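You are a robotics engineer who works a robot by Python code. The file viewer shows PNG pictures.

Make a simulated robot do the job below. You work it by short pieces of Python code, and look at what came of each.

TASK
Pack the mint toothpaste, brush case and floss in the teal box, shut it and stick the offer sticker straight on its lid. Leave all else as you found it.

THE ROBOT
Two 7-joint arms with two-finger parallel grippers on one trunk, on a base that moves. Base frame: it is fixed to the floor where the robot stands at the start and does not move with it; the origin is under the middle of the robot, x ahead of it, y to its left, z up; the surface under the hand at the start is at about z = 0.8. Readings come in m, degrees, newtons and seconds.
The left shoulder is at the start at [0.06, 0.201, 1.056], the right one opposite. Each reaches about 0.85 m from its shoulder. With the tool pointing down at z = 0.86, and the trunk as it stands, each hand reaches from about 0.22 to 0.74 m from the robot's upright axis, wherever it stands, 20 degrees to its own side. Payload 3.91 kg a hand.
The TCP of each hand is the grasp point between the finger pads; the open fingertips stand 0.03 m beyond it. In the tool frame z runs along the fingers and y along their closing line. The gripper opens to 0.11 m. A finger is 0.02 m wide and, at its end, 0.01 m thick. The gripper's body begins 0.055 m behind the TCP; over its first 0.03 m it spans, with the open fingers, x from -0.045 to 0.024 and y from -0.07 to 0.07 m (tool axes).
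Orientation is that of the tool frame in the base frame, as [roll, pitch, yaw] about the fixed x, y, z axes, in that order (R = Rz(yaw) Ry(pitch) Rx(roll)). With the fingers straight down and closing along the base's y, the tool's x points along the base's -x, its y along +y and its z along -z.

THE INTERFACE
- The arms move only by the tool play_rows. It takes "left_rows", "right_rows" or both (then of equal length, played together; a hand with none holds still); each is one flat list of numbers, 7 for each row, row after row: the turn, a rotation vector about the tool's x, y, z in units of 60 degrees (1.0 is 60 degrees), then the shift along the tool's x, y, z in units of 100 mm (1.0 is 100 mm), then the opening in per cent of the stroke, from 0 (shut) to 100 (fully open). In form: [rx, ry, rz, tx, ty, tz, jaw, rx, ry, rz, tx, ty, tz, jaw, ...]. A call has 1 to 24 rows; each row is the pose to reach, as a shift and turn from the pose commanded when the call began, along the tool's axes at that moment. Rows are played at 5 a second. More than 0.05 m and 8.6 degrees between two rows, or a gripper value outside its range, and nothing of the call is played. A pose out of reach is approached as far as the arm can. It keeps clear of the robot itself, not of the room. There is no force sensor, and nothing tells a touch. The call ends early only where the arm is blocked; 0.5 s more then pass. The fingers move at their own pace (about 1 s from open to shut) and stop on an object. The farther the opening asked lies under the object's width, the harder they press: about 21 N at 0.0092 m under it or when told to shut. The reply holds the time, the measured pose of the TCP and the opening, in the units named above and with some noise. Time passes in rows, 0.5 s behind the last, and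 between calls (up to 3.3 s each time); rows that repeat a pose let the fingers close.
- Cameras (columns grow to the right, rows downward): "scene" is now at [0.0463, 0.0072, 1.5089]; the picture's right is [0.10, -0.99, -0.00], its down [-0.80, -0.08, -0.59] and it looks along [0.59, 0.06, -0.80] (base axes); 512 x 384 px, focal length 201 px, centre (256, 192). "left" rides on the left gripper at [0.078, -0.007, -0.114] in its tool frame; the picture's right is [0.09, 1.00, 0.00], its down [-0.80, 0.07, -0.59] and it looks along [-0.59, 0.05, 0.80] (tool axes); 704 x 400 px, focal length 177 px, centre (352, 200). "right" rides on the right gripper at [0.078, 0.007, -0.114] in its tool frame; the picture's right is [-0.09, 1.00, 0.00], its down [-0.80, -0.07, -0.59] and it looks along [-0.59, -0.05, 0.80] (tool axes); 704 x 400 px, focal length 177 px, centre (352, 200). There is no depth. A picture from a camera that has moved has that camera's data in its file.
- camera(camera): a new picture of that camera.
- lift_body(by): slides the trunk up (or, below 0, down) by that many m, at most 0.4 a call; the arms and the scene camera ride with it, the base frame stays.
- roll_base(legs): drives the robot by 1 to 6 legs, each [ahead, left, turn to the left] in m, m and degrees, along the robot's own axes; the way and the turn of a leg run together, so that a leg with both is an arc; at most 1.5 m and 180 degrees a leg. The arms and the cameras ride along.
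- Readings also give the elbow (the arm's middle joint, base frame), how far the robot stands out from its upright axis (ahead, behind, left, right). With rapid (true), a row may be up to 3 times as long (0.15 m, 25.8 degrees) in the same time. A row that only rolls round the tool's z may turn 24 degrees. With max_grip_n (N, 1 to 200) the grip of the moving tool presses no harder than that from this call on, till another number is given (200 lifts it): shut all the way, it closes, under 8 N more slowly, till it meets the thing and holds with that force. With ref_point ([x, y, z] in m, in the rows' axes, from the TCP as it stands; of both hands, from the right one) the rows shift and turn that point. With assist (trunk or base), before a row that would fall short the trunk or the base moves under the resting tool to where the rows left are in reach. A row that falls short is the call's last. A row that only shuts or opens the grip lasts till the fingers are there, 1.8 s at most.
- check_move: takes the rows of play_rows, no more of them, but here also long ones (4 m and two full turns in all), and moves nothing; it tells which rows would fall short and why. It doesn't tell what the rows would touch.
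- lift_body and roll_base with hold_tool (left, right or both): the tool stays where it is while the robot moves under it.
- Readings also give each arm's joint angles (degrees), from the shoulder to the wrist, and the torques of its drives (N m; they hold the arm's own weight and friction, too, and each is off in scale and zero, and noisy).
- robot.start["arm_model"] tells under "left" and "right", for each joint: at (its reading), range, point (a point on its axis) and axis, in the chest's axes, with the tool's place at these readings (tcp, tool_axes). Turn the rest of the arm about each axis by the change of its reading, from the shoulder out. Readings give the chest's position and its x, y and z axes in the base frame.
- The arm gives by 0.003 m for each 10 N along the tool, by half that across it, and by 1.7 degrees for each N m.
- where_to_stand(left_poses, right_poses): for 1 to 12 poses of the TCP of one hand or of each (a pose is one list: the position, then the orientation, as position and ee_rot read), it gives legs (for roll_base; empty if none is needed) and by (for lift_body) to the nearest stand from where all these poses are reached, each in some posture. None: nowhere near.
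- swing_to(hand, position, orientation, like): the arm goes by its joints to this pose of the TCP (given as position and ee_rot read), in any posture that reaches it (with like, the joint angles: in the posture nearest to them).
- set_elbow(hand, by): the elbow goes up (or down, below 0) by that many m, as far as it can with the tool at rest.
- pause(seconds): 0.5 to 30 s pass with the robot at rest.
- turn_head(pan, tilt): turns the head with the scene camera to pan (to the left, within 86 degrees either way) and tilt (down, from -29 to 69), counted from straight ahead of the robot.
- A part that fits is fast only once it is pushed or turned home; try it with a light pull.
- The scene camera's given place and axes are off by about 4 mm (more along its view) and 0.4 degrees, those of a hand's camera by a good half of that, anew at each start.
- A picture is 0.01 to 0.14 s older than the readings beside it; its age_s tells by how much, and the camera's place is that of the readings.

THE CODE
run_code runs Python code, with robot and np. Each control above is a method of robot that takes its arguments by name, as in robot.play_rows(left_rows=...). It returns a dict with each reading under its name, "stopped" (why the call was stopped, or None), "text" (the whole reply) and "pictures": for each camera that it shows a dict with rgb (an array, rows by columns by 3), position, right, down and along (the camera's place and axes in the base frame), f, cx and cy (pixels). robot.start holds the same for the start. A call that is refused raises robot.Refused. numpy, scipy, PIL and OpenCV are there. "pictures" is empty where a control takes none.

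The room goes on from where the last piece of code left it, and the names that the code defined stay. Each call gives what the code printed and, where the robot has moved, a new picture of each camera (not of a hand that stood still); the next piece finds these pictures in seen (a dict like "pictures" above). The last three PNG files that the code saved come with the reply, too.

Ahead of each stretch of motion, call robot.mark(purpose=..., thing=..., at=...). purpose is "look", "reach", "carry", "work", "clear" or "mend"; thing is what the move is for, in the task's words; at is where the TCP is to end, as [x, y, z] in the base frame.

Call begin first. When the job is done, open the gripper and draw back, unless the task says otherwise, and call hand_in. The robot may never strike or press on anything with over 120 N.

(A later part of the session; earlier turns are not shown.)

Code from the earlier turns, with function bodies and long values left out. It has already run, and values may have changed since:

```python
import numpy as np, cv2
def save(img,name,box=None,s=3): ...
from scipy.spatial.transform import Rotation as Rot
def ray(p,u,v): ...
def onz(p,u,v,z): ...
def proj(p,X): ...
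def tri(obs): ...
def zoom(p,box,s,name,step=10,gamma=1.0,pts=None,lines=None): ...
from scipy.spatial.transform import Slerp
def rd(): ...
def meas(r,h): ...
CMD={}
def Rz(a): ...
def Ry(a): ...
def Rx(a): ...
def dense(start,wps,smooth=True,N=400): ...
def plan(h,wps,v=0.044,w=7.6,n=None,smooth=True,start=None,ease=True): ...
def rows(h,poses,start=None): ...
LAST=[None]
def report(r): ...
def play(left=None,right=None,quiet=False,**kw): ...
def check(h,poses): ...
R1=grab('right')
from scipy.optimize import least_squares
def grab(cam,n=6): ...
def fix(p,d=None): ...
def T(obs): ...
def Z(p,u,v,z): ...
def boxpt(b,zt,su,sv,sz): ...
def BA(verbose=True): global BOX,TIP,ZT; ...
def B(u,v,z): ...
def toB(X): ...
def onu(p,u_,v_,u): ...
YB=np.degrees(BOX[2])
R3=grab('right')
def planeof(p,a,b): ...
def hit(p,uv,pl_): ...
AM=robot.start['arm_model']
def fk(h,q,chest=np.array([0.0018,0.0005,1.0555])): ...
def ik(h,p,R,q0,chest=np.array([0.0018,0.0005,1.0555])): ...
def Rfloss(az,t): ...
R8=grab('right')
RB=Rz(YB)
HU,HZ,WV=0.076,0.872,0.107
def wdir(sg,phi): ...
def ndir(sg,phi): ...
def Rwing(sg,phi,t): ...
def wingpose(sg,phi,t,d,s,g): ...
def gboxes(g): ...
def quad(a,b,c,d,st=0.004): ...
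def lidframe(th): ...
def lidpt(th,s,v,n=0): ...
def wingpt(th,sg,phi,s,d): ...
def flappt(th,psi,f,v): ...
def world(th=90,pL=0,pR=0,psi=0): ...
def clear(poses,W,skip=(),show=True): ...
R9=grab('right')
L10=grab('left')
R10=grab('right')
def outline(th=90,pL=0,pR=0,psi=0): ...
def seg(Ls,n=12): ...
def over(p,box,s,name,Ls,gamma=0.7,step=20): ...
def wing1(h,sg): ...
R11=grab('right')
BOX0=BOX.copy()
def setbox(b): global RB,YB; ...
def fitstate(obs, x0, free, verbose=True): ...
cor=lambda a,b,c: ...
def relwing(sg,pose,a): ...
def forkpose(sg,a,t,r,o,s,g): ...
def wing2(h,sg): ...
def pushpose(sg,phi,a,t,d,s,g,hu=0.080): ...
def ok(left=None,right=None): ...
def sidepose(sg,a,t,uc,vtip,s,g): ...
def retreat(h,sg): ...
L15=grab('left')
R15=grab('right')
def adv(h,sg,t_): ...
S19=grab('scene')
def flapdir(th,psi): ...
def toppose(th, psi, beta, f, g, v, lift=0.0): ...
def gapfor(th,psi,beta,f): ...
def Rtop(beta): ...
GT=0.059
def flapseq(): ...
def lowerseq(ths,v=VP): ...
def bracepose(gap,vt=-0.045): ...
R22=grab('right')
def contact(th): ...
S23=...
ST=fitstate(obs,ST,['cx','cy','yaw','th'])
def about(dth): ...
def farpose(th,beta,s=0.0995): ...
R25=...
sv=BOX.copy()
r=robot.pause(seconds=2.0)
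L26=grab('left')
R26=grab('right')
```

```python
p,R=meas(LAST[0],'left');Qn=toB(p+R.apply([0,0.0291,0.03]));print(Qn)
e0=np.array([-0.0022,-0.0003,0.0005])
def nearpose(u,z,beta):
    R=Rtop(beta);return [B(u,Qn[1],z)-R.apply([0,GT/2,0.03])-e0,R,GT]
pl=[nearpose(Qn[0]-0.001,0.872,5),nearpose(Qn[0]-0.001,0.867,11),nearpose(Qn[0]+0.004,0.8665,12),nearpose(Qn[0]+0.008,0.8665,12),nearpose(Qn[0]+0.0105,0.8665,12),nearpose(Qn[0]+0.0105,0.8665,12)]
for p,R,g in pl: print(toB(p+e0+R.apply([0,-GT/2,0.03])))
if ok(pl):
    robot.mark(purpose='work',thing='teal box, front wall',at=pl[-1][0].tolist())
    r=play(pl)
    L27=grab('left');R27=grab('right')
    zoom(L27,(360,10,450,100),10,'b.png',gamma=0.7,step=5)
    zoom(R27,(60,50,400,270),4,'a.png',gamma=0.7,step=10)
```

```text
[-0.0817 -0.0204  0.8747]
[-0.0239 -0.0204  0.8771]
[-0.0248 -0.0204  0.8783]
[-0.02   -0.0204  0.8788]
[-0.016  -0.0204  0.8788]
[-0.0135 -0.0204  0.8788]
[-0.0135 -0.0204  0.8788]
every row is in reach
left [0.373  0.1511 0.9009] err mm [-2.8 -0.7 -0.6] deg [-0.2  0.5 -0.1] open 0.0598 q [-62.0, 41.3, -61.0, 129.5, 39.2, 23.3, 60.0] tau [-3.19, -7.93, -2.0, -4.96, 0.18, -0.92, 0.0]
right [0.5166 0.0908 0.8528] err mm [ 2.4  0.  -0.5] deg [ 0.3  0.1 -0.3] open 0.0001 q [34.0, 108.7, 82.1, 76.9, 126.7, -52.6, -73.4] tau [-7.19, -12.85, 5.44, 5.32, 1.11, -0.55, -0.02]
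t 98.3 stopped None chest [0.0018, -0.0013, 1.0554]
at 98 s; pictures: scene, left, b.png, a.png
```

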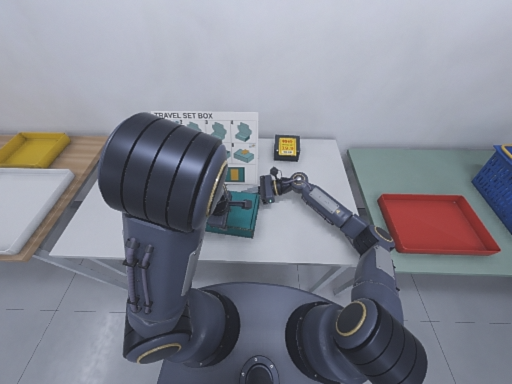

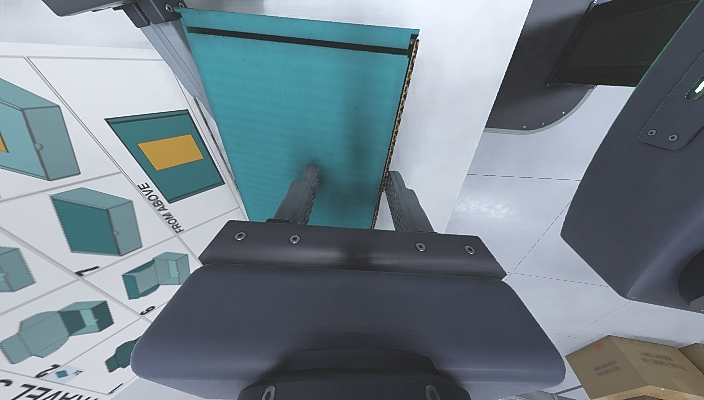

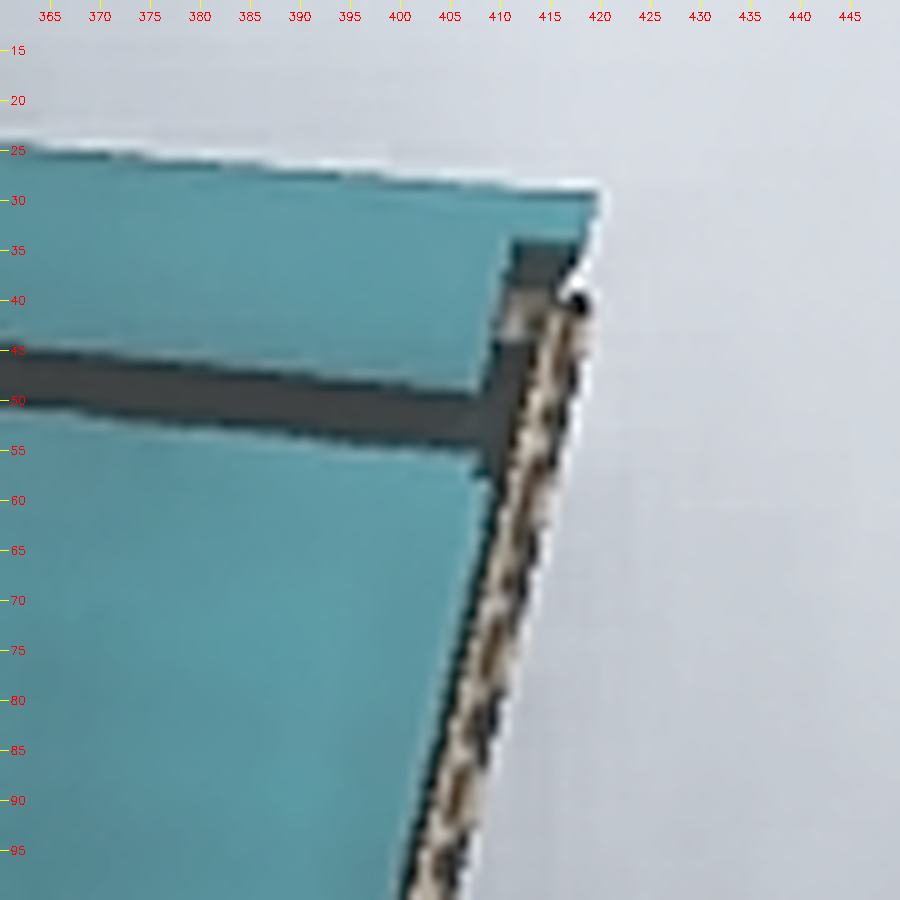

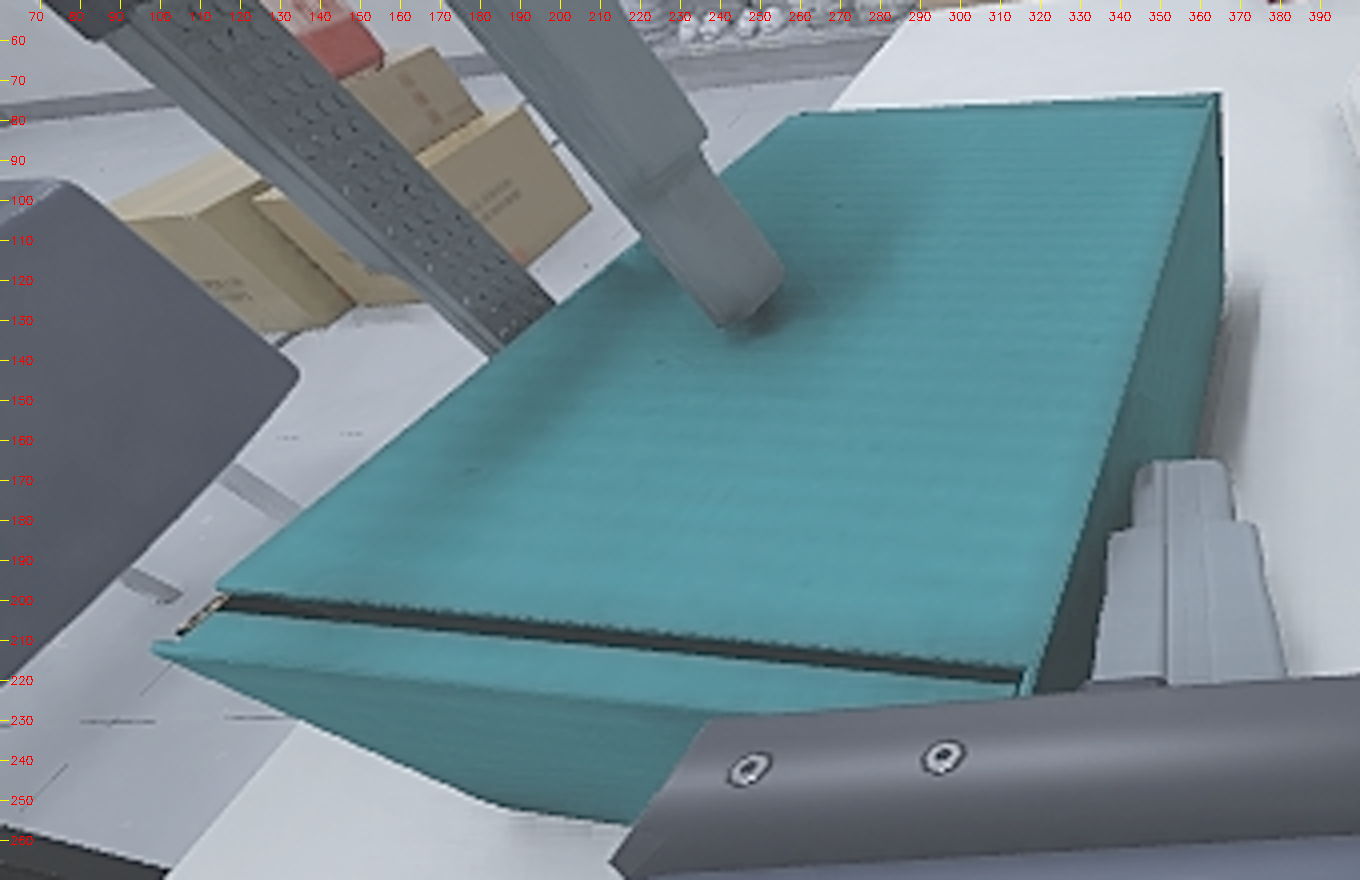

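```python
def ymask(p):
    im=p['rgb'].astype(float);return (np.minimum(im[...,0],im[...,1]*1.15)-im[...,2])
def sticker_corners(p,guess,w=4):
    # refine each edge on the yellowness gradient, then intersect
    Y=cv2.GaussianBlur(ymask(p),(0,0),0.6);Ls=[]
    from scipy.ndimage import map_coordinates
    G=np.array(guess,float);c=G.mean(0)
    for a,b in zip(G,np.roll(G,-1,0)):
        d=(b-a)/np.linalg.norm(b-a);n=np.array([-d[1],d[0]]);n*=np.sign(n@(a-c));pts=[]
        for k in np.linspace(0.1,0.9,25):
            q=a+(b-a)*k;ts=np.arange(-w,w+.01,0.1);xy=q+ts[:,None]*n
            if xy[:,0].min()<1 or xy[:,1].min()<1 or xy[:,0].max()>Y.shape[1]-1 or xy[:,1].max()>Y.shape[0]-1: continue
            pr_=map_coordinates(Y,[xy[:,1]-.5,xy[:,0]-.5],order=3);g=np.gradient(pr_);i=g.argmin()
            if g[i]<-1.0: pts.append(xy[i])
        pts=np.array(pts);vx,vy,x0,y0=cv2.fitLine(pts.astype(np.float32),cv2.DIST_HUBER,0.3,0.01,0.01).ravel();Ls.append((np.array([x0,y0]),np.array([vx,vy])))
    out=[]
    for (p1,d1),(p2,d2) in zip(np.roll(np.array(Ls),1,0),Ls):
        t_=np.linalg.solve(np.stack([d1,-d2],1),p2-p1);out.append(p1+t_[0]*d1)
    return np.array(out)
SG=np.array([[0.731,-0.023,0.866],[0.730,-0.103,0.866],[0.842,-0.102,0.872],[0.843,-0.022,0.872]])
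views={}
for n,p in dict(R1=R1,R3=R3,R9=R9,R10=R10,R11=R11,R15=R15).items():
    try:
        c=sticker_corners(p,proj(fix(p),SG),5);c=sticker_corners(p,c,2);views[n]=(p,c);print(n,c.round(1).tolist())
    except Exception as ex: print(n,ex)
SC=[]
for i in range(4):
    X,e=T([(p,*c[i]) for p,c in views.values()]);SC.append(X);print(X,e)
SC=np.array(SC)
zoom(R11,(430,35,570,155),9,'a.png',gamma=0.6,step=5)
zoom(R15,(500,140,704,265),6,'b.png',gamma=0.6,step=5)
zoom(R22,(550,150,704,340),6,'c.png',gamma=0.6,step=5)
```

```text
R1 [[439.1000061035156, 43.599998474121094], [409.5, 142.89999389648438], [515.5999755859375, 154.39999389648438], [577.4000244140625, 63.29999923706055]]
R3 [[557.2999877929688, 36.79999923706055], [524.2999877929688, 107.0], [573.2000122070312, 101.19999694824219], [610.7000122070312, 38.29999923706055]]
R9 [[500.29998779296875, 198.3000030517578], [514.9000244140625, 251.0], [607.0999755859375, 251.3000030517578], [583.2999877929688, 196.8000030517578]]
R10 [[500.5, 199.10000610351562], [515.0, 251.89999389648438], [607.0999755859375, 252.3000030517578], [583.5999755859375, 197.6999969482422]]
R11 [[465.1000061035156, 102.4000015258789], [513.0, 122.0], [538.5, 75.0999984741211], [493.1000061035156, 59.599998474121094]]
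R15 [[538.7999877929688, 180.39999389648438], [567.4000244140625, 235.89999389648438], [664.5999755859375, 224.0], [625.7999877929688, 168.60000610351562]]
[ 0.7258 -0.0249  0.8738] [[0.1, 0.2], [-0.3, 0.4], [-0.4, -0.4], [0.5, 0.2], [0.0, 0.1], [-0.2, -0.2]]
[ 0.7256 -0.1015  0.8742] [[0.2, -0.2], [0.2, 0.3], [-0.5, -0.5], [0.6, 0.4], [-0.1, 0.1], [-0.4, -0.0]]
[ 0.8393 -0.1012  0.875 ] [[-0.2, -0.4], [0.2, 0.0], [-0.6, -0.6], [1.3, 0.5], [-0.0, 0.3], [0.2, -0.0]]
[ 0.84   -0.0247  0.8746] [[-0.0, -0.6], [0.1, 0.1], [-0.4, -0.4], [1.0, 0.2], [-0.0, 0.4], [-0.0, -0.1]]
at 98 s; pictures: a.png, b.png, c.png
```

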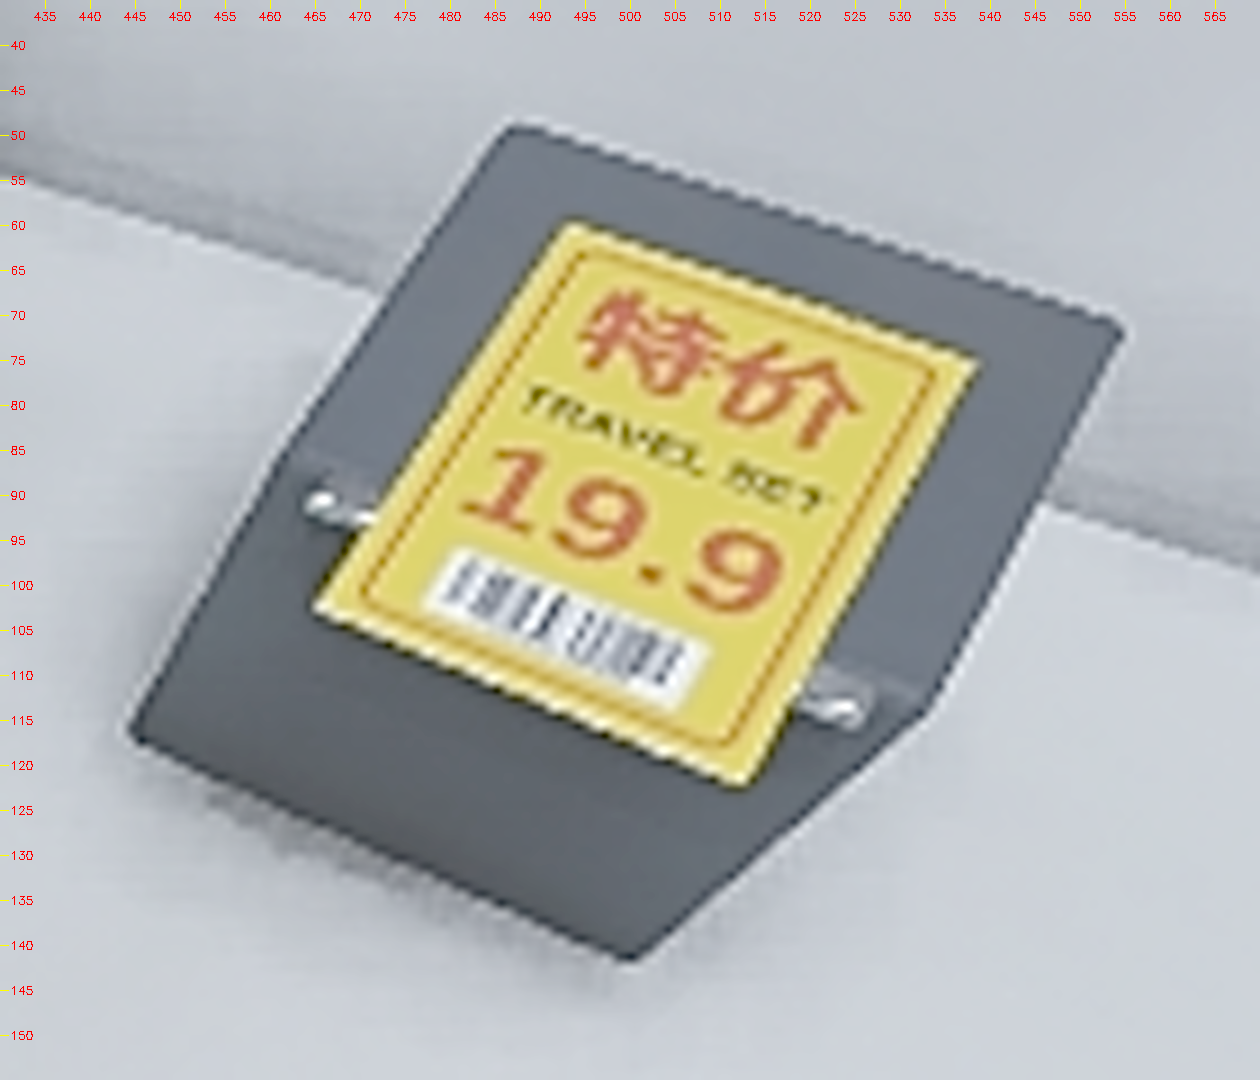

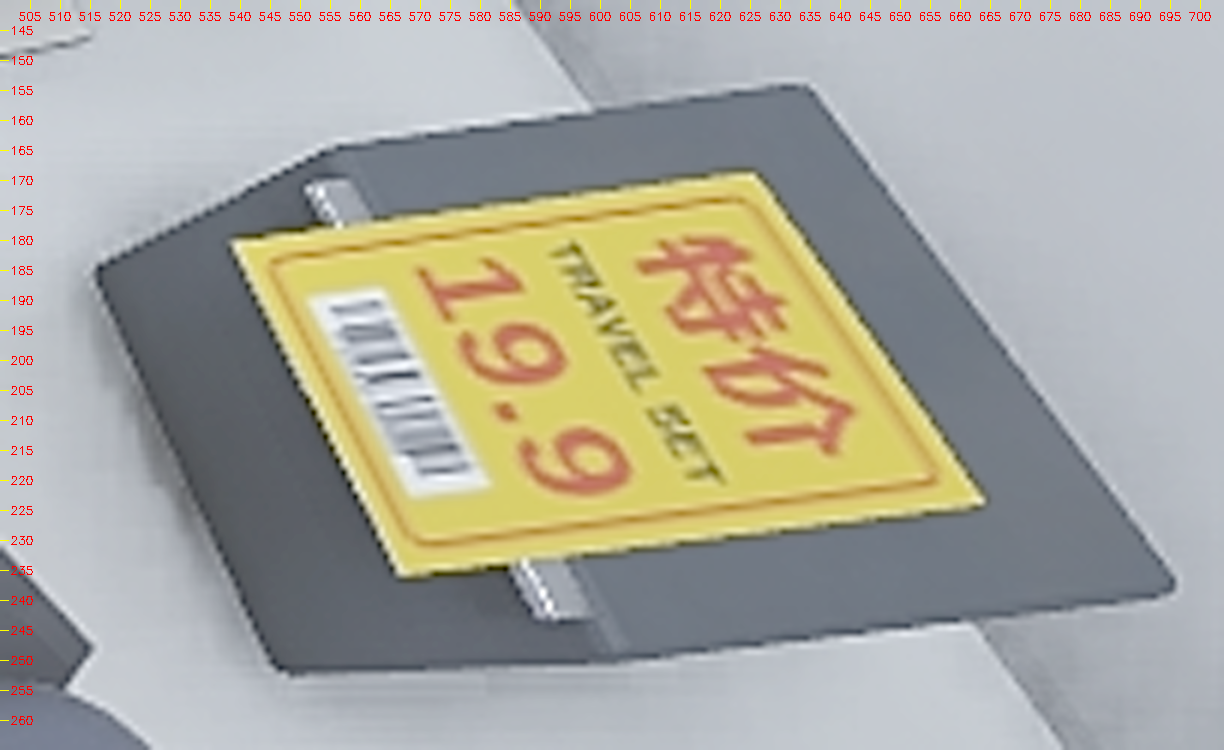

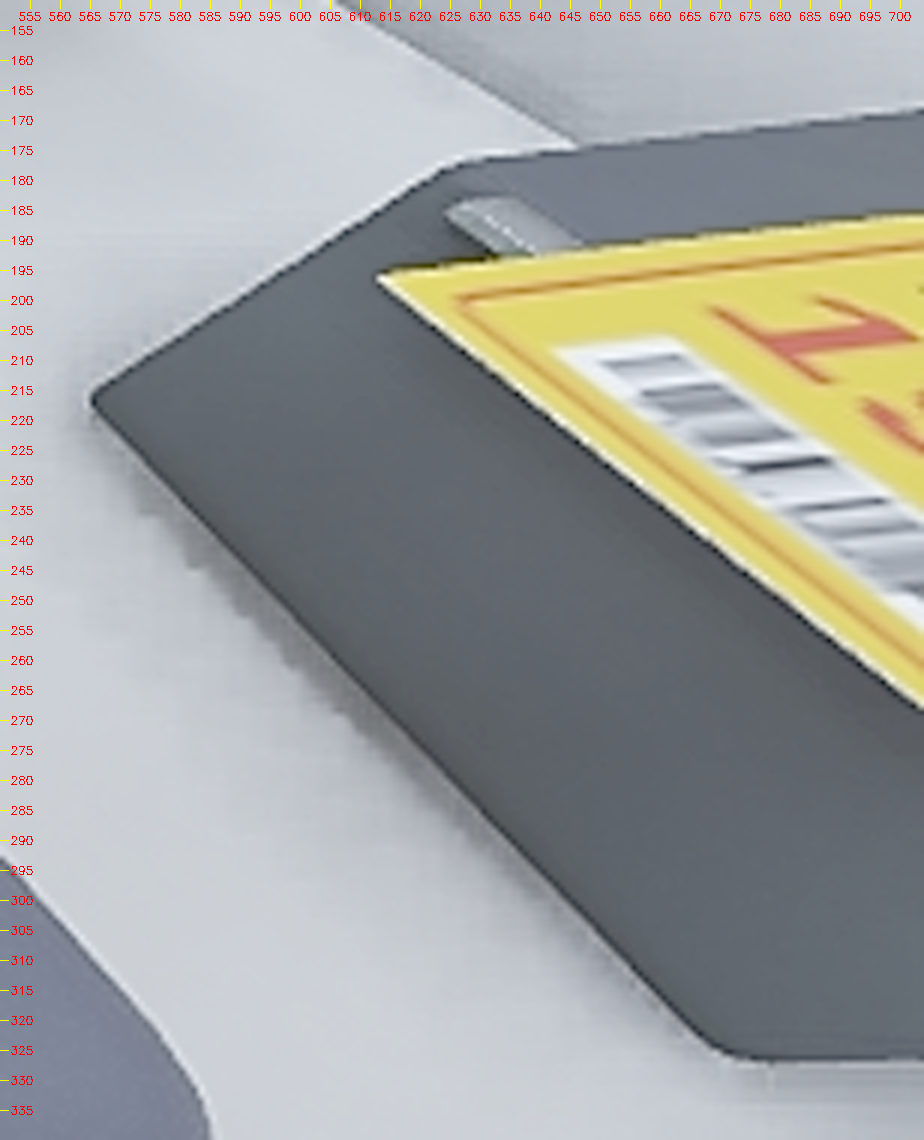

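```python
print('bar',Z(R15,551,171,0.873),Z(R15,589.5,243,0.873),T([(R15,551,171),(R11,464,90.5),(R22,624,185)]),'body',Z(R15,516,185,0.8),Z(R15,546,252,0.8))
SZ=0.8743;SX=0.7257;SY=-0.0631
def Rstick(gam,p,side=1,yaw=0):
    z=np.array([np.cos(np.radians(gam)),np.sin(np.radians(gam)),0]);x=side*np.array([z[1],-z[0],0])
    return Rz(yaw)*Ry(p)*Rot.from_matrix(np.stack([x,np.cross(z,x),z],1))
def tippose(tip,R,g): return [np.array(tip)-R.apply([0,0,0.03]),R,g]
pR,RRs,_=CMD['right']
for side in (1,-1):
  for gam in (15,30,42):
    Rg=Rstick(gam,6,side);tip=np.array([SX+0.016,SY,SZ]);g_=tippose(tip,Rg,0.02)
    pre_=tippose(tip-Rg.apply([0,0,0.05]),Rg,0.025)
    place=tippose(B(-0.036,-0.018,0.905),Rstick(gam,20,side,YB),0)
    path=plan('right',[(pR+[0.012,-0.09,0.01],RRs,0),(pR+[0.04,-0.19,0.04],Slerp([0,1],Rot.concatenate([RRs,Rg]))(0.5),0.01),pre_])
    path2=plan('right',[g_,(g_[0]+[-0.02,0,0.06],Rg,0),((0.5,-0.04,0.95),Rstick(gam,15,side),0),place],start=pre_,v=0.07,ease=False)
    test=(path[::2]+[pre_]+path2)
    tx=robot.check_move(right_rows=rows('right',test))['text']
    q=LAST[0]['right_joint angles'];out=[]
    for i,(p,R,g) in enumerate(path+path2):
        q,e=ik('right',p,R,q)
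        if i in (len(path)-1,len(path+path2)-1): out.append((q.round(0).tolist(),round(e,1),fk('right',q)[2][3].round(2).tolist()))
    print(side,gam,len(path),len(test),tx[:230],out)
```

```text
bar [ 0.7484 -0.0137  0.873 ] [ 0.7478 -0.1127  0.873 ] (array([ 0.7519, -0.0126,  0.871 ]), [[0.8, -0.3], [-0.0, 0.4], [-0.7, -0.1]]) body [ 0.7609 -0.0049  0.8   ] [ 0.7601 -0.1216  0.8   ]
1 15 21 20 right hand would fall short: row 14, 15, 16, 17, 18, 19, 20 (row 14: joint 5 at its end (1 is at the shoulder); short by 0.042 m and 2.0 degrees; another posture of the arm reaches the last pose; with assist the robot looks for a  [([46.0, 107.0, 75.0, 95.0, 163.0, 40.0, -11.0], np.float64(0.0), [0.28, -0.39, 0.89]), ([1.0, 117.0, 61.0, 120.0, 163.0, 114.0, 3.0], np.float64(28.3), [0.36, -0.15, 0.91])]
1 30 20 19 right hand would fall short: row 16, 17, 18, 19 (row 16: joint 5 at its end (1 is at the shoulder); short by 0.009 m and 0.0 degrees; another posture of the arm reaches the last pose; with assist the robot looks for a place from w [([50.0, 99.0, 72.0, 89.0, 163.0, 14.0, -3.0], np.float64(0.0), [0.27, -0.42, 0.92]), ([13.0, 117.0, 60.0, 127.0, 163.0, 98.0, -0.0], np.float64(15.2), [0.35, -0.21, 0.89])]
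1 42 19 19 every row is in reach [([50.0, 98.0, 75.0, 80.0, 163.0, -8.0, -2.0], np.float64(0.0), [0.27, -0.43, 0.93]), ([25.0, 117.0, 59.0, 130.0, 163.0, 79.0, -4.0], np.float64(12.1), [0.33, -0.27, 0.87])]
-1 15 17 18 every row is in reach [([48.0, 117.0, 85.0, 95.0, -13.0, -37.0, -29.0], np.float64(0.0), [0.26, -0.36, 0.83]), ([-0.0, 117.0, 68.0, 120.0, -7.0, -114.0, 1.0], np.float64(10.5), [0.36, -0.15, 0.91])]
-1 30 17 18 every row is in reach [([53.0, 116.0, 91.0, 89.0, 34.0, -18.0, -73.0], np.float64(0.0), [0.24, -0.38, 0.83]), ([11.0, 117.0, 65.0, 127.0, -10.0, -99.0, -3.0], np.float64(0.0), [0.36, -0.2, 0.89])]
-1 42 16 17 every row is in reach [([52.0, 114.0, 96.0, 80.0, 99.0, -23.0, -137.0], np.float64(0.0), [0.25, -0.38, 0.84]), ([25.0, 117.0, 63.0, 131.0, -10.0, -79.0, -8.0], np.float64(0.0), [0.33, -0.27, 0.87])]
at 98 s; pictures: scene
```

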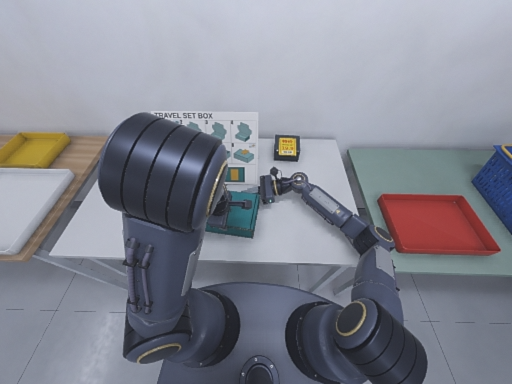

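```python
print(LAST[0]['right_elbow'],LAST[0]['left_elbow'],LAST[0]['right_joint angles'])
def ike(h,p,R,q0,ez,w=200):
    rg=np.array(AM[h]['range']);q0=np.clip(np.array(q0,float),rg[:,0]+1.1,rg[:,1]-1.1)
    def f(q):
        a,b,pts=fk(h,q);return np.r_[(a-p)*1000,(b*R.inv()).as_rotvec(degrees=True)*3,(q-q0)*0.002,(pts[3][2]-ez)*w*0.05]
    s=least_squares(f,q0,bounds=(rg[:,0]+1,rg[:,1]-1));return s.x,np.linalg.norm(f(s.x)[:6])
for side in (1,-1):
  for gam in (30,):
    Rg=Rstick(gam,6,side);tip=np.array([0.7415,SY,SZ]);g_=tippose(tip,Rg,0.02)
    pre_=tippose(tip-Rg.apply([0,0,0.05]),Rg,0.025)
    place=tippose(B(-0.04,-0.018,0.905),Rstick(gam,20,side,YB),0)
    path=plan('right',[(pR+[0.012,-0.09,0.01],RRs,0),(pR+[0.04,-0.19,0.04],Slerp([0,1],Rot.concatenate([RRs,Rg]))(0.5),0.01),pre_])
    path2=plan('right',[g_,(g_[0]+[-0.02,0,0.06],Rg,0),((0.5,-0.04,0.95),Rstick(gam,15,side),0),place],start=pre_,v=0.05,ease=False)
    for ez in (1.05,1.15):
        q=LAST[0]['right_joint angles'];print('side',side,'ez',ez)
        for i,(p,R,g) in enumerate(path+path2):
            q,e=ike('right',p,R,q,min(ez,0.96+0.03*i))
            if i%4==3 or i==len(path+path2)-1: print('  ',i,q.round(0),round(e,1),fk('right',q)[2][3].round(2))
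```

```text
[0.3263, -0.3321, 0.8932] [0.1668, 0.1033, 1.3615] [34.0, 108.7, 82.1, 76.9, 126.7, -52.6, -73.4]
side 1 ez 1.05
   3 [ 44.  90.  66.  79. 163. -53. -90.] 0.0 [ 0.3  -0.42  0.97]
   7 [ 58.  97.  74.  85. 163. -46. -70.] 0.0 [ 0.24 -0.45  0.92]
   11 [ 64. 103.  76.  93. 163. -27. -51.] 0.0 [ 0.2  -0.45  0.88]
   15 [ 60. 105.  77.  95. 163.  -3. -29.] 0.0 [ 0.22 -0.44  0.88]
   19 [ 38.  78.  46.  89. 132.  30.  56.] 0.0 [ 0.32 -0.42  1.05]
   23 [ 40.  73.  56. 104. 163.  31.  29.] 0.0 [ 0.31 -0.43  1.08]
   27 [-34.  50. -23. 135. 163.  72.  99.] 12.5 [ 0.28 -0.14  1.31]
   31 [ 12. 117.  60. 127. 163.  99.  -0.] 15.0 [ 0.35 -0.21  0.89]
side 1 ez 1.15
   3 [ 44.  90.  66.  79. 163. -53. -90.] 0.0 [ 0.3  -0.42  0.97]
   7 [ 58.  97.  74.  85. 163. -46. -70.] 0.0 [ 0.24 -0.45  0.92]
   11 [ 64. 103.  76.  93. 163. -27. -51.] 0.1 [ 0.2  -0.45  0.88]
   15 [ 60. 105.  77.  95. 163.  -3. -29.] 0.1 [ 0.22 -0.44  0.88]
   19 [ 17.  67.  13.  89. 135.  49.  83.] 0.0 [ 0.36 -0.33  1.15]
   23 [ 30.  63.  40. 104. 153.  37.  53.] 0.0 [ 0.32 -0.39  1.15]
   27 [-34.  50. -24. 135. 163.  72.  99.] 12.5 [ 0.28 -0.14  1.31]
   31 [ 12. 117.  60. 127. 163.  99.  -0.] 15.0 [ 0.35 -0.21  0.89]
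side -1 ez 1.05
   3 [  42.   83.   60.   83.  163.  -46. -101.] 0.0 [ 0.31 -0.43  1.02]
   7 [  53.   75.   64.   97.  149.  -26. -107.] 0.0 [ 0.26 -0.47  1.05]
   11 [  50.   73.   57.  103.  163.    4. -138.] 0.0 [ 0.27 -0.47  1.07]
   15 [  40.   78.   47.   91.  134.   28. -125.] 0.0 [ 0.31 -0.42  1.05]
   19 [  39.   78.   58.   93.  158.   24. -152.] 0.0 [ 0.32 -0.42  1.05]
   23 [  -2.   46.    6.  130.  163.   63. -104.] 0.3 [ 0.3  -0.27  1.28]
   27 [  18.  107.   54.  132.  163.   95. -171.] 23.0 [ 0.37 -0.26  0.93]
   28 [   9.  113.   56.  127.  163.  100. -171.] 22.5 [ 0.37 -0.2   0.92]
side -1 ez 1.15
   3 [  42.   83.   60.   83.  163.  -46. -101.] 0.0 [ 0.31 -0.43  1.02]
   7 [  50.   71.   59.   97.  163.  -24. -117.] 0.0 [ 0.26 -0.47  1.08]
   11 [ 38.  61.  38. 103. 108.  19. -70.] 0.0 [ 0.29 -0.43  1.15]
   15 [ 20.  66.  17.  91. 133.  46. -97.] 0.0 [ 0.35 -0.35  1.15]
   19 [  25.   64.   34.   93.  144.   35. -115.] 0.0 [ 0.34 -0.37  1.15]
   23 [  -3.   46.    5.  130.  163.   63. -104.] 0.2 [ 0.3  -0.27  1.28]
   27 [  18.  107.   54.  132.  163.   95. -171.] 23.0 [ 0.37 -0.26  0.93]
   28 [   9.  113.   56.  127.  163.  100. -171.] 22.5 [ 0.37 -0.2   0.92]
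at 98 s; pictures: none, as the robot has not moved
```

```python
ret=[pR+[0.012,-0.13,0.06],RRs,0.0]
q=LAST[0]['right_joint angles']
for p,R,g in plan('right',[(pR+[0.012,-0.09,0.01],RRs,0),ret]): q,e=ik('right',p,R,q)
qret=q;print('ret',q.round(0),fk('right',q)[2][3])
for side in (1,-1):
  for gam in (20,30):
    Rg=Rstick(gam,6,side);tip=np.array([0.7415,SY,SZ]);g_=tippose(tip,Rg,0.02)
    far=tippose(tip-Rg.apply([0,0,0.09])+[0,0,0.04],Rg,0.025)
    place=tippose(B(-0.04,-0.018,0.905),Rstick(gam,20,side,YB),0)
    q,e=ike('right',far[0],far[1],[17,60,13,95,-45,-49,-97 if side>0 else 83],1.16);qf=q;print(side,gam,'far',q.round(0),round(e,1),fk('right',q)[2][3].round(2))
    path2=plan('right',[g_,(g_[0]+[-0.02,0,0.06],Rg,0),((0.5,-0.04,0.95),Rstick(gam,15,side),0),place],start=far,v=0.05,ease=False)
    for i,(p,R,g) in enumerate(path2):
        q,e=ik('right',p,R,q)
        if i%4==1 or i==len(path2)-1: print('    ',i,q.round(0),round(e,1),fk('right',q)[2][3].round(2))
    print('   swing',[np.round(fk('right',qret+(qf-qret)*k)[0],2).tolist() for k in np.linspace(0,1,7)])
```

```text
ret [ 46.  99.  88.  80. 134. -67. -73.] [ 0.2936 -0.4074  0.9251]
1 20 far [  25.   62.   30.  105.  -23.  -53. -125.] 0.0 [ 0.33 -0.37  1.16]
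     1 [  20.   75.   29.   84.  -27.  -45. -123.] 0.0 [ 0.37 -0.33  1.1 ]
     5 [  17.   56.   30.  115.   -8.  -56. -130.] 0.0 [ 0.33 -0.34  1.2 ]
     9 [  -1.   64.   36.  136.   16.  -90. -133.] 0.0 [ 0.36 -0.25  1.19]
     12 [ -22.   83.   44.  122.   30. -104. -133.] 0.0 [ 0.37 -0.1   1.14]
   swing [[0.53, -0.04, 0.91], [0.53, -0.05, 0.82], [0.56, -0.1, 0.78], [0.61, -0.15, 0.79], [0.64, -0.16, 0.84], [0.65, -0.14, 0.89], [0.63, -0.1, 0.93]]
1 30 far [  30.   61.   29.  100.  -46.  -42. -108.] 0.0 [ 0.32 -0.4   1.16]
     1 [  23.   74.   28.   80.  -48.  -37. -104.] 0.0 [ 0.36 -0.35  1.1 ]
     5 [  20.   54.   26.  113.  -26.  -47. -115.] 0.0 [ 0.32 -0.36  1.21]
     9 [   3.   59.   29.  138.    2.  -77. -127.] 0.0 [ 0.35 -0.27  1.22]
     12 [ -19.   78.   38.  127.   21.  -95. -130.] 0.0 [ 0.37 -0.12  1.16]
   swing [[0.53, -0.04, 0.91], [0.55, -0.07, 0.82], [0.6, -0.13, 0.78], [0.65, -0.18, 0.81], [0.68, -0.19, 0.87], [0.68, -0.16, 0.91], [0.64, -0.12, 0.93]]
-1 20 far [ 25.  62.  30. 105. -23. -53.  55.] 0.0 [ 0.33 -0.37  1.16]
     1 [ 20.  75.  29.  84. -27. -45.  57.] 0.0 [ 0.37 -0.33  1.1 ]
     5 [ 17.  56.  30. 115.  -8. -56.  50.] 0.0 [ 0.33 -0.34  1.2 ]
     9 [ -1.  64.  36. 136.  16. -90.  47.] 0.0 [ 0.36 -0.25  1.19]
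     12 [ -22.   83.   44.  122.   30. -104.   47.] 0.0 [ 0.37 -0.1   1.14]
   swing [[0.53, -0.04, 0.91], [0.53, -0.05, 0.82], [0.56, -0.1, 0.78], [0.61, -0.15, 0.79], [0.64, -0.16, 0.84], [0.65, -0.14, 0.89], [0.63, -0.1, 0.93]]
-1 30 far [ 30.  61.  29. 100. -46. -42.  72.] 0.0 [ 0.32 -0.4   1.16]
     1 [ 23.  74.  28.  80. -48. -37.  76.] 0.0 [ 0.36 -0.35  1.1 ]
     5 [ 20.  54.  26. 113. -26. -47.  65.] 0.0 [ 0.32 -0.36  1.21]
     9 [  3.  59.  29. 138.   2. -77.  53.] 0.0 [ 0.35 -0.27  1.22]
     12 [-19.  78.  38. 127.  21. -95.  50.] 0.0 [ 0.37 -0.12  1.16]
   swing [[0.53, -0.04, 0.91], [0.55, -0.07, 0.82], [0.6, -0.13, 0.78], [0.65, -0.18, 0.81], [0.68, -0.19, 0.87], [0.68, -0.16, 0.91], [0.64, -0.12, 0.93]]
at 98 s; pictures: none, as the robot has not moved
```

```python
def Rdir(az,pit,roll):
    # tool z at azimuth az, pit degrees down; roll 0: camera up, +90: camera to the right
    return Rz(az)*Ry(pit)*Rx(roll)*Rot.from_matrix(np.array([[0,0,1],[0,-1,0],[1,0,0]]))
print((Rdir(20,0,90).inv()*Rstick(20,0,1)).magnitude(),(Rdir(96.8,16,0).inv()*RRs).magnitude())
res={}
for side in (1,-1):
  for gam in (20,):
    Rg=Rstick(gam,6,side);tip=np.array([0.7415,SY,SZ]);g_=tippose(tip,Rg,0.02)
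    far=tippose(tip-Rg.apply([0,0,0.07])+[0,0,0.045],Rstick(gam,14,side),0.025)
    place=tippose(B(-0.04,-0.018,0.905),Rstick(gam,20,side,YB),0)
    path=plan('right',[(pR+[0.014,-0.085,0.012],RRs,0),((0.555,-0.07,0.92),Rdir(72,30,side*20),0.0),((0.60,-0.105,0.95),Rdir(36,30,side*58),0.015),far])
    path2=plan('right',[g_,(g_[0]+[-0.02,0,0.06],Rg,0),((0.5,-0.04,0.95),Rstick(gam,15,side),0),place],start=far,v=0.06,ease=False)
    tx=robot.check_move(right_rows=rows('right',path[1::2]+[far]+path2))['text'];res[side]=path
    print(side,gam,len(path),tx[:200])
    q=LAST[0]['right_joint angles']
    for i,(p,R,g) in enumerate(path):
        q,e=ik('right',p,R,q)
        if i%3==2 or i==len(path)-1: print('    ',i,q.round(0),round(e,1),fk('right',q)[2][3].round(2))
```

```text
2.2887833992611187e-16 0.0010342965294690917
1 20 24 right hand would fall short: row 17, 18, 19, 20, 21, 22, 23, 24 (row 17: joint 5 at its end (1 is at the shoulder); short by 0.02 m and 1.0 degrees; another posture of the arm reaches the last pose; w
     2 [ 44. 103.  84.  79. 130. -60. -73.] 0.0 [ 0.3  -0.39  0.91]
     5 [ 49.  90.  80.  90. 127. -47. -46.] 0.0 [ 0.28 -0.44  0.97]
     8 [ 50.  77.  74.  96. 124. -33. -19.] 0.0 [ 0.27 -0.46  1.04]
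     11 [ 48.  65.  63. 101. 126. -15.   6.] 0.0 [ 0.26 -0.46  1.11]
     14 [ 34.  49.  42. 105. 142.   5.  24.] 0.0 [ 0.27 -0.41  1.21]
     17 [ 25.  47.  32. 105. 159.  17.  33.] 0.0 [ 0.29 -0.38  1.23]
     20 [ 24.  54.  31. 104. 163.  31.  45.] 0.0 [ 0.31 -0.38  1.21]
     23 [  8.  54.  11. 102. 163.  45.  73.] 0.0 [ 0.33 -0.3   1.23]
-1 20 16 every row is in reach
     2 [ 44. 102.  85.  80. 128. -60. -75.] 0.0 [ 0.3  -0.39  0.91]
     5 [ 50.  87.  83.  94. 115. -47. -62.] 0.0 [ 0.28 -0.45  0.98]
     8 [ 51.  76.  79. 102.  91. -34. -45.] 0.0 [ 0.27 -0.47  1.04]
     11 [ 49.  81.  80. 105.  48. -39. -25.] 0.0 [ 0.28 -0.46  1.02]
     14 [ 48.  94.  79. 103.  16. -41. -24.] 0.0 [ 0.29 -0.43  0.95]
     15 [ 48.  96.  79. 102.  11. -40. -24.] 0.0 [ 0.29 -0.42  0.94]
at 98 s; pictures: scene
```

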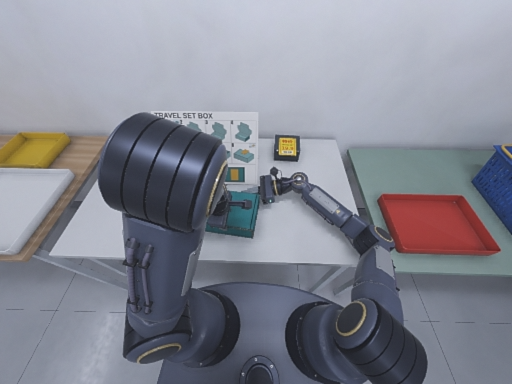

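```python
ps=grab('scene');pl=grab('left');pr=grab('right')
zoom(ps,(130,60,400,290),4,'a.png',step=20)
zoom(pl,(0,0,704,400),2,'b.png',step=50)
zoom(pr,(0,0,704,400),2,'c.png',step=50)
print(res[-1] if len(res[-1])<5 else [(np.round(p,3),np.round(R.as_euler('xyz',degrees=True)),round(g,3)) for p,R,g in res[-1]])
print(LAST[0]['text'])
print(BOX,YB,ST)
```

```text
[(array([0.518, 0.067, 0.855]), array([180., -74.,  97.]), 0.0), (array([0.524, 0.024, 0.861]), array([180., -74.,  97.]), 0.0), (array([ 0.532, -0.01 ,  0.871]), array([173., -71., 101.]), 0.0), (array([ 0.539, -0.034,  0.887]), array([163., -66., 106.]), 0.0), (array([ 0.546, -0.053,  0.904]), array([156., -61., 108.]), 0.0), (array([ 0.553, -0.068,  0.918]), array([150., -56., 108.]), 0.0), (array([ 0.562, -0.079,  0.927]), array([144., -50., 109.]), 0.003), (array([ 0.57 , -0.089,  0.936]), array([139., -44., 110.]), 0.006), (array([ 0.58 , -0.097,  0.943]), array([134., -39., 110.]), 0.009), (array([ 0.59 , -0.103,  0.948]), array([129., -33., 110.]), 0.012), (array([ 0.6  , -0.105,  0.95 ]), array([124., -27., 109.]), 0.015), (array([ 0.611, -0.105,  0.949]), array([119., -22., 110.]), 0.017), (array([ 0.623, -0.104,  0.946]), array([114., -16., 110.]), 0.02), (array([ 0.635, -0.102,  0.941]), array([108., -11., 110.]), 0.022), (array([ 0.644, -0.099,  0.936]), array([105.,  -7., 110.]), 0.024), (array([ 0.649, -0.097,  0.933]), array([103.,  -5., 109.]), 0.025)]
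time: 98.3
left_position: [0.373, 0.1511, 0.9009]
left_ee_rot: [-168.5, -0.2, -93.3]
left_opening: 0.0598
left_joint angles: [-62.0, 41.3, -61.0, 129.5, 39.2, 23.3, 60.0]
left_joint torques: [-3.19, -7.93, -2.0, -4.96, 0.18, -0.92, 0.0]
left_elbow: [0.1668, 0.1033, 1.3615]
right_position: [0.5166, 0.0908, 0.8528]
right_ee_rot: [-179.7, -74.3, 96.3]
right_opening: 0.0001
right_joint angles: [34.0, 108.7, 82.1, 76.9, 126.7, -52.6, -73.4]
right_joint torques: [-7.19, -12.85, 5.44, 5.32, 1.11, -0.55, -0.02]
right_elbow: [0.3263, -0.3321, 0.8932]
left joints allow a turn about the tool's z of: [320.0, -140.0]
trunk travel left (down, up): [-0.5, 0.09]
robot x, y, heading: [-0.0009, -0.0013, -0.1]
stands out: [0.593, 0.287, 0.295, 0.413]
chest position: [0.0018, -0.0013, 1.0554]
chest axes: [[1.0, 0.0, -0.002], [0.0, 1.0, 0.0003], [0.002, -0.0003, 1.0]]
head pan, tilt: [5.8, 53.4]
[ 0.4232  0.1692 -0.0558  0.0775  0.1195  0.0718] -3.1953657738333 {'cx': np.float64(0.42324268673530846), 'cy': np.float64(0.1692123823305657), 'yaw': np.float64(-3.1953657738333), 'th': np.float64(36.46017355310298), 'pL': np.float64(89.36675139197106), 'pR': np.float64(99.69664265740363), 'psi': 110}
at 98 s; pictures: a.png, b.png, c.png
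```

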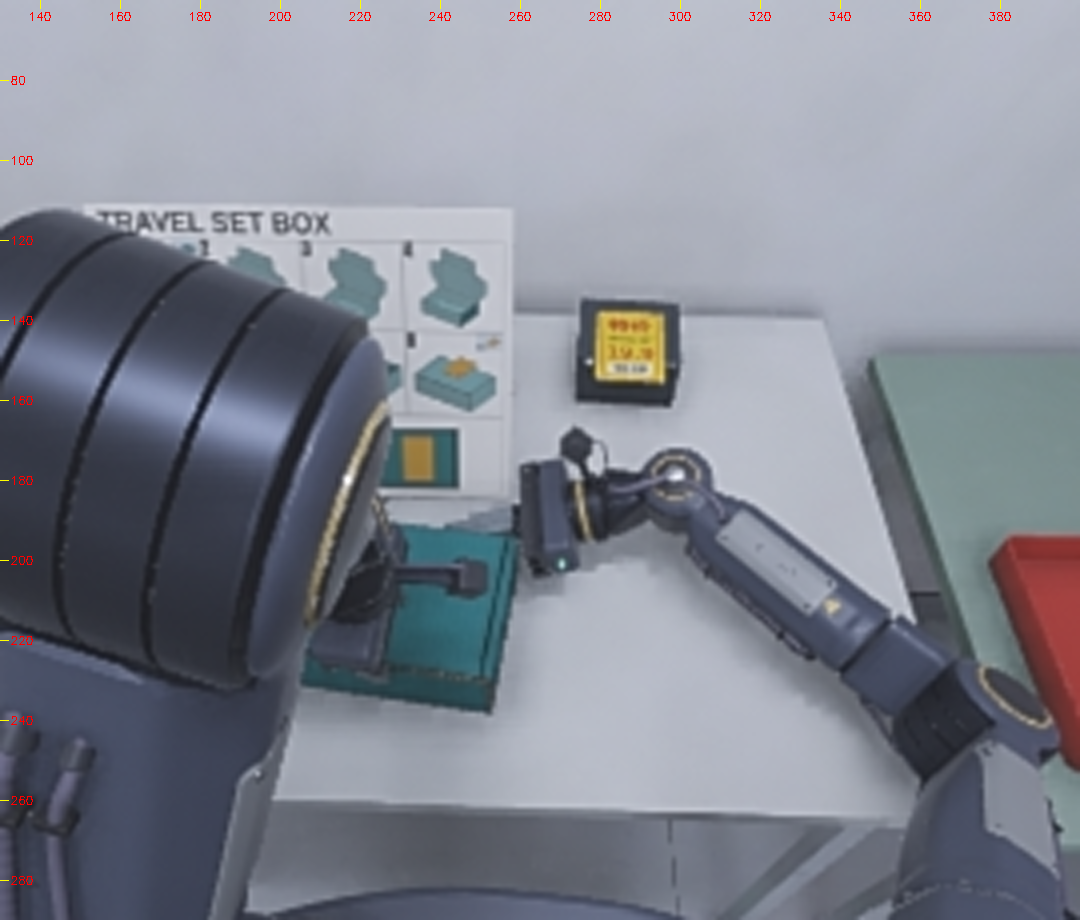

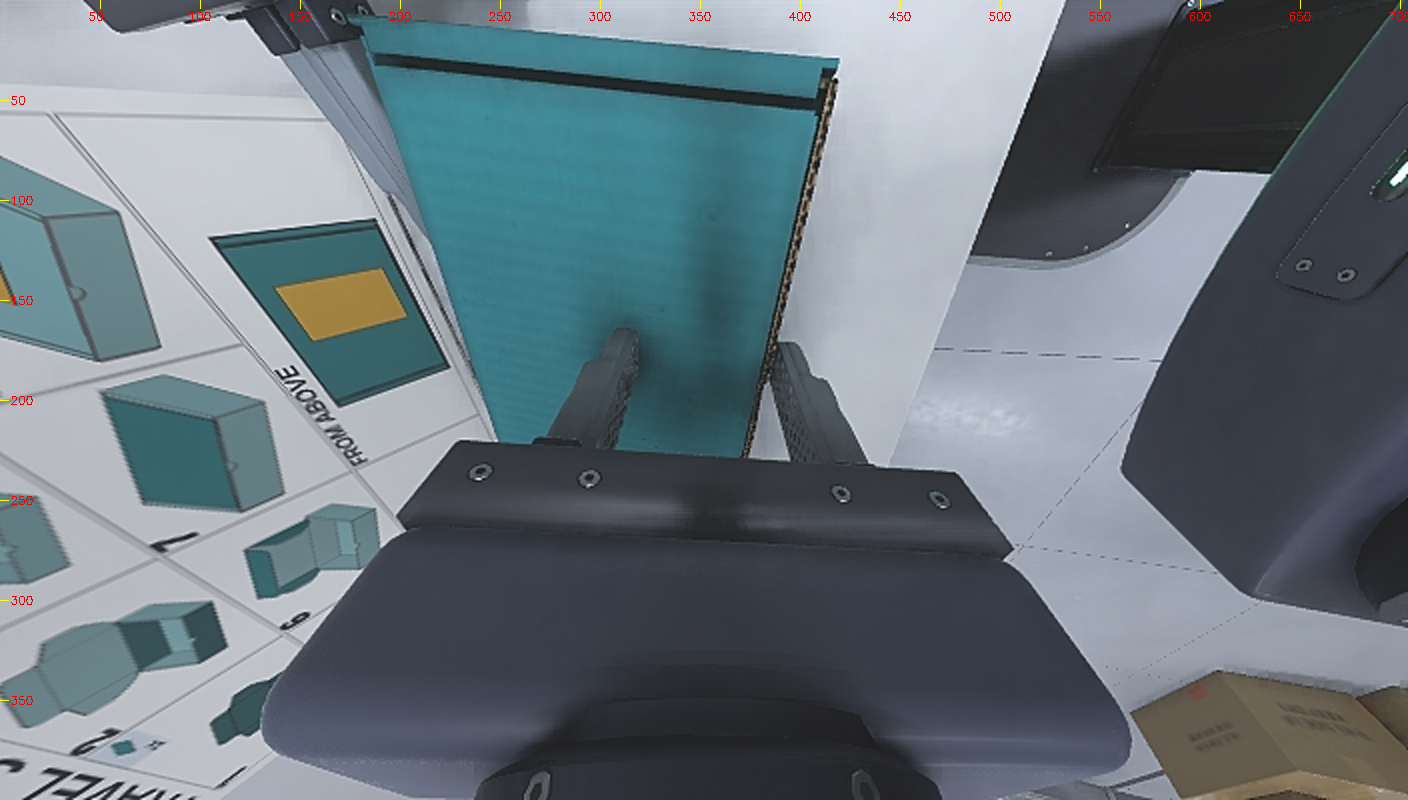

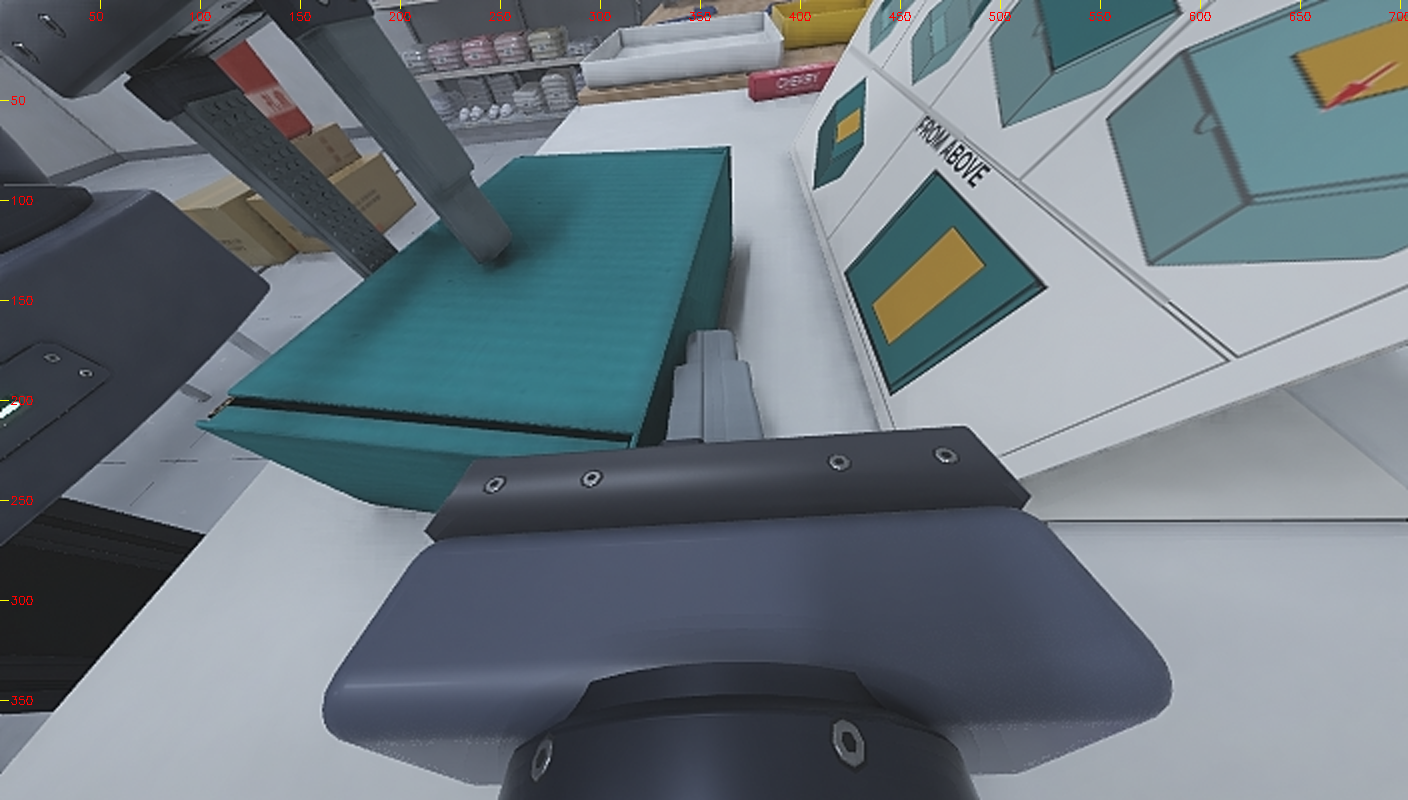

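```python
pL=CMD['left'][0];RL=CMD['left'][1]
uB=RB.apply([1,0,0]);vB=RB.apply([0,1,0])
hov=tippose(B(0.025,0.035,0.985),Rtop(0),0.0)
Lp=plan('left',[(pL-uB*0.005+[0,0,0.004],RL,0.059),(pL-uB*0.004+[0,0,0.03],Rtop(11),0.059),hov],n=10)
for p,R,g in Lp: print(np.round(toB(p+R.apply([0,0,0.03])),4),round(g,3))
Rp=res[-1]
print(ok(Lp+[Lp[-1]]*(len(Rp)-len(Lp)),Rp))
# follow the right arm's posture along the path
q=np.array(LAST[0]['right_joint angles'])
for p,R,g in Rp:
    q,e=ik('right',p,R,q);print(np.round(q),round(e,2),np.round(fk('right',q)[2][3],3))
print(AM['right']['range'])
```

```text
[-0.0452 -0.02    0.8801] 0.059
[-0.0448 -0.02    0.8992] 0.059
[-0.0425 -0.0185  0.9179] 0.05
[-0.0361 -0.0134  0.9347] 0.04
[-0.0267 -0.0059  0.949 ] 0.03
[-0.0154  0.0031  0.9609] 0.022
[-0.0029  0.013   0.9706] 0.014
[0.0104 0.0235 0.9785] 0.007
[0.0201 0.0311 0.983 ] 0.002
[0.025 0.035 0.985] 0.0
every row is in reach
True
[ 37. 108.  83.  78. 128. -55. -74.] 0.0 [ 0.319 -0.347  0.894]
[ 41. 106.  84.  77. 129. -60. -76.] 0.0 [ 0.307 -0.369  0.898]
[ 44. 102.  85.  80. 128. -60. -75.] 0.0 [ 0.297 -0.393  0.91 ]
[ 47.  97.  84.  85. 124. -56. -72.] 0.0 [ 0.289 -0.416  0.931]
[ 49.  92.  84.  90. 120. -52. -67.] 0.0 [ 0.282 -0.436  0.956]
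[ 50.  87.  83.  94. 115. -47. -62.] 0.0 [ 0.276 -0.45   0.981]
[ 51.  83.  82.  97. 109. -42. -58.] 0.0 [ 0.272 -0.459  1.003]
[ 51.  79.  80.  99. 101. -38. -53.] 0.0 [ 0.269 -0.465  1.026]
[ 51.  76.  79. 102.  91. -34. -45.] 0.0 [ 0.267 -0.468  1.045]
[ 50.  76.  78. 103.  77. -34. -35.] 0.0 [ 0.269 -0.467  1.049]
[ 50.  78.  79. 105.  61. -37. -27.] 0.0 [ 0.274 -0.462  1.036]
[ 49.  81.  80. 105.  48. -39. -25.] 0.0 [ 0.278 -0.456  1.017]
[ 49.  86.  80. 105.  36. -40. -24.] 0.0 [ 0.282 -0.448  0.994]
[ 48.  90.  80. 104.  24. -41. -24.] 0.0 [ 0.285 -0.438  0.968]
[ 48.  94.  79. 103.  16. -41. -24.] 0.0 [ 0.286 -0.428  0.949]
[ 48.  96.  79. 102.  11. -40. -24.] 0.0 [ 0.287 -0.422  0.939]
[[-129.0, 129.0], [-84.0, 118.0], [-147.0, 147.0], [2.0, 152.0], [-164.0, 164.0], [-115.0, 115.0], [-172.0, 172.0]]
at 98 s; pictures: scene
```

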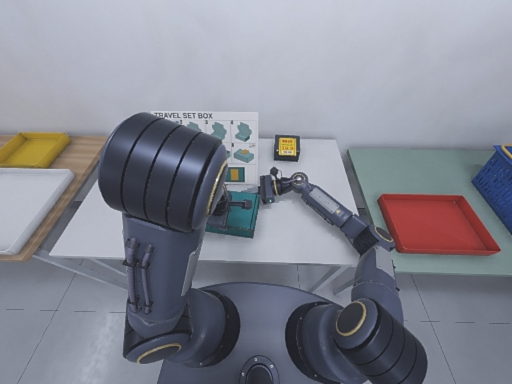

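```python
robot.mark(purpose='reach',thing='offer sticker',at=[float(x) for x in Rp[-1][0]])
r=play(Lp,Rp)
print(r['right_elbow'],r['left_elbow'])
```

```text
left [0.4483 0.2011 1.016 ] err mm [-1.9 -1.7  1. ] deg [ 0.1  0.1 -0.3] open 0.0 q [-57.8, 42.6, -74.6, 99.6, 23.3, 64.4, 66.5] tau [-4.1, -8.37, -2.81, -5.36, -0.12, 0.14, 0.03]
right [ 0.649  -0.097   0.9332] err mm [0.3 0.3 0.2] deg [-0.1  0.3  0.2] open 0.0242 q [46.1, 89.5, 73.9, 102.3, 8.7, -39.7, -13.6] tau [-4.92, -14.66, 7.39, 1.63, -0.66, 0.37, -0.02]
t 101.8 stopped None chest [0.002, -0.0016, 1.055]
[0.2944, -0.4291, 0.9765] [0.1842, 0.105, 1.357]
at 102 s; pictures: scene, right, left
```

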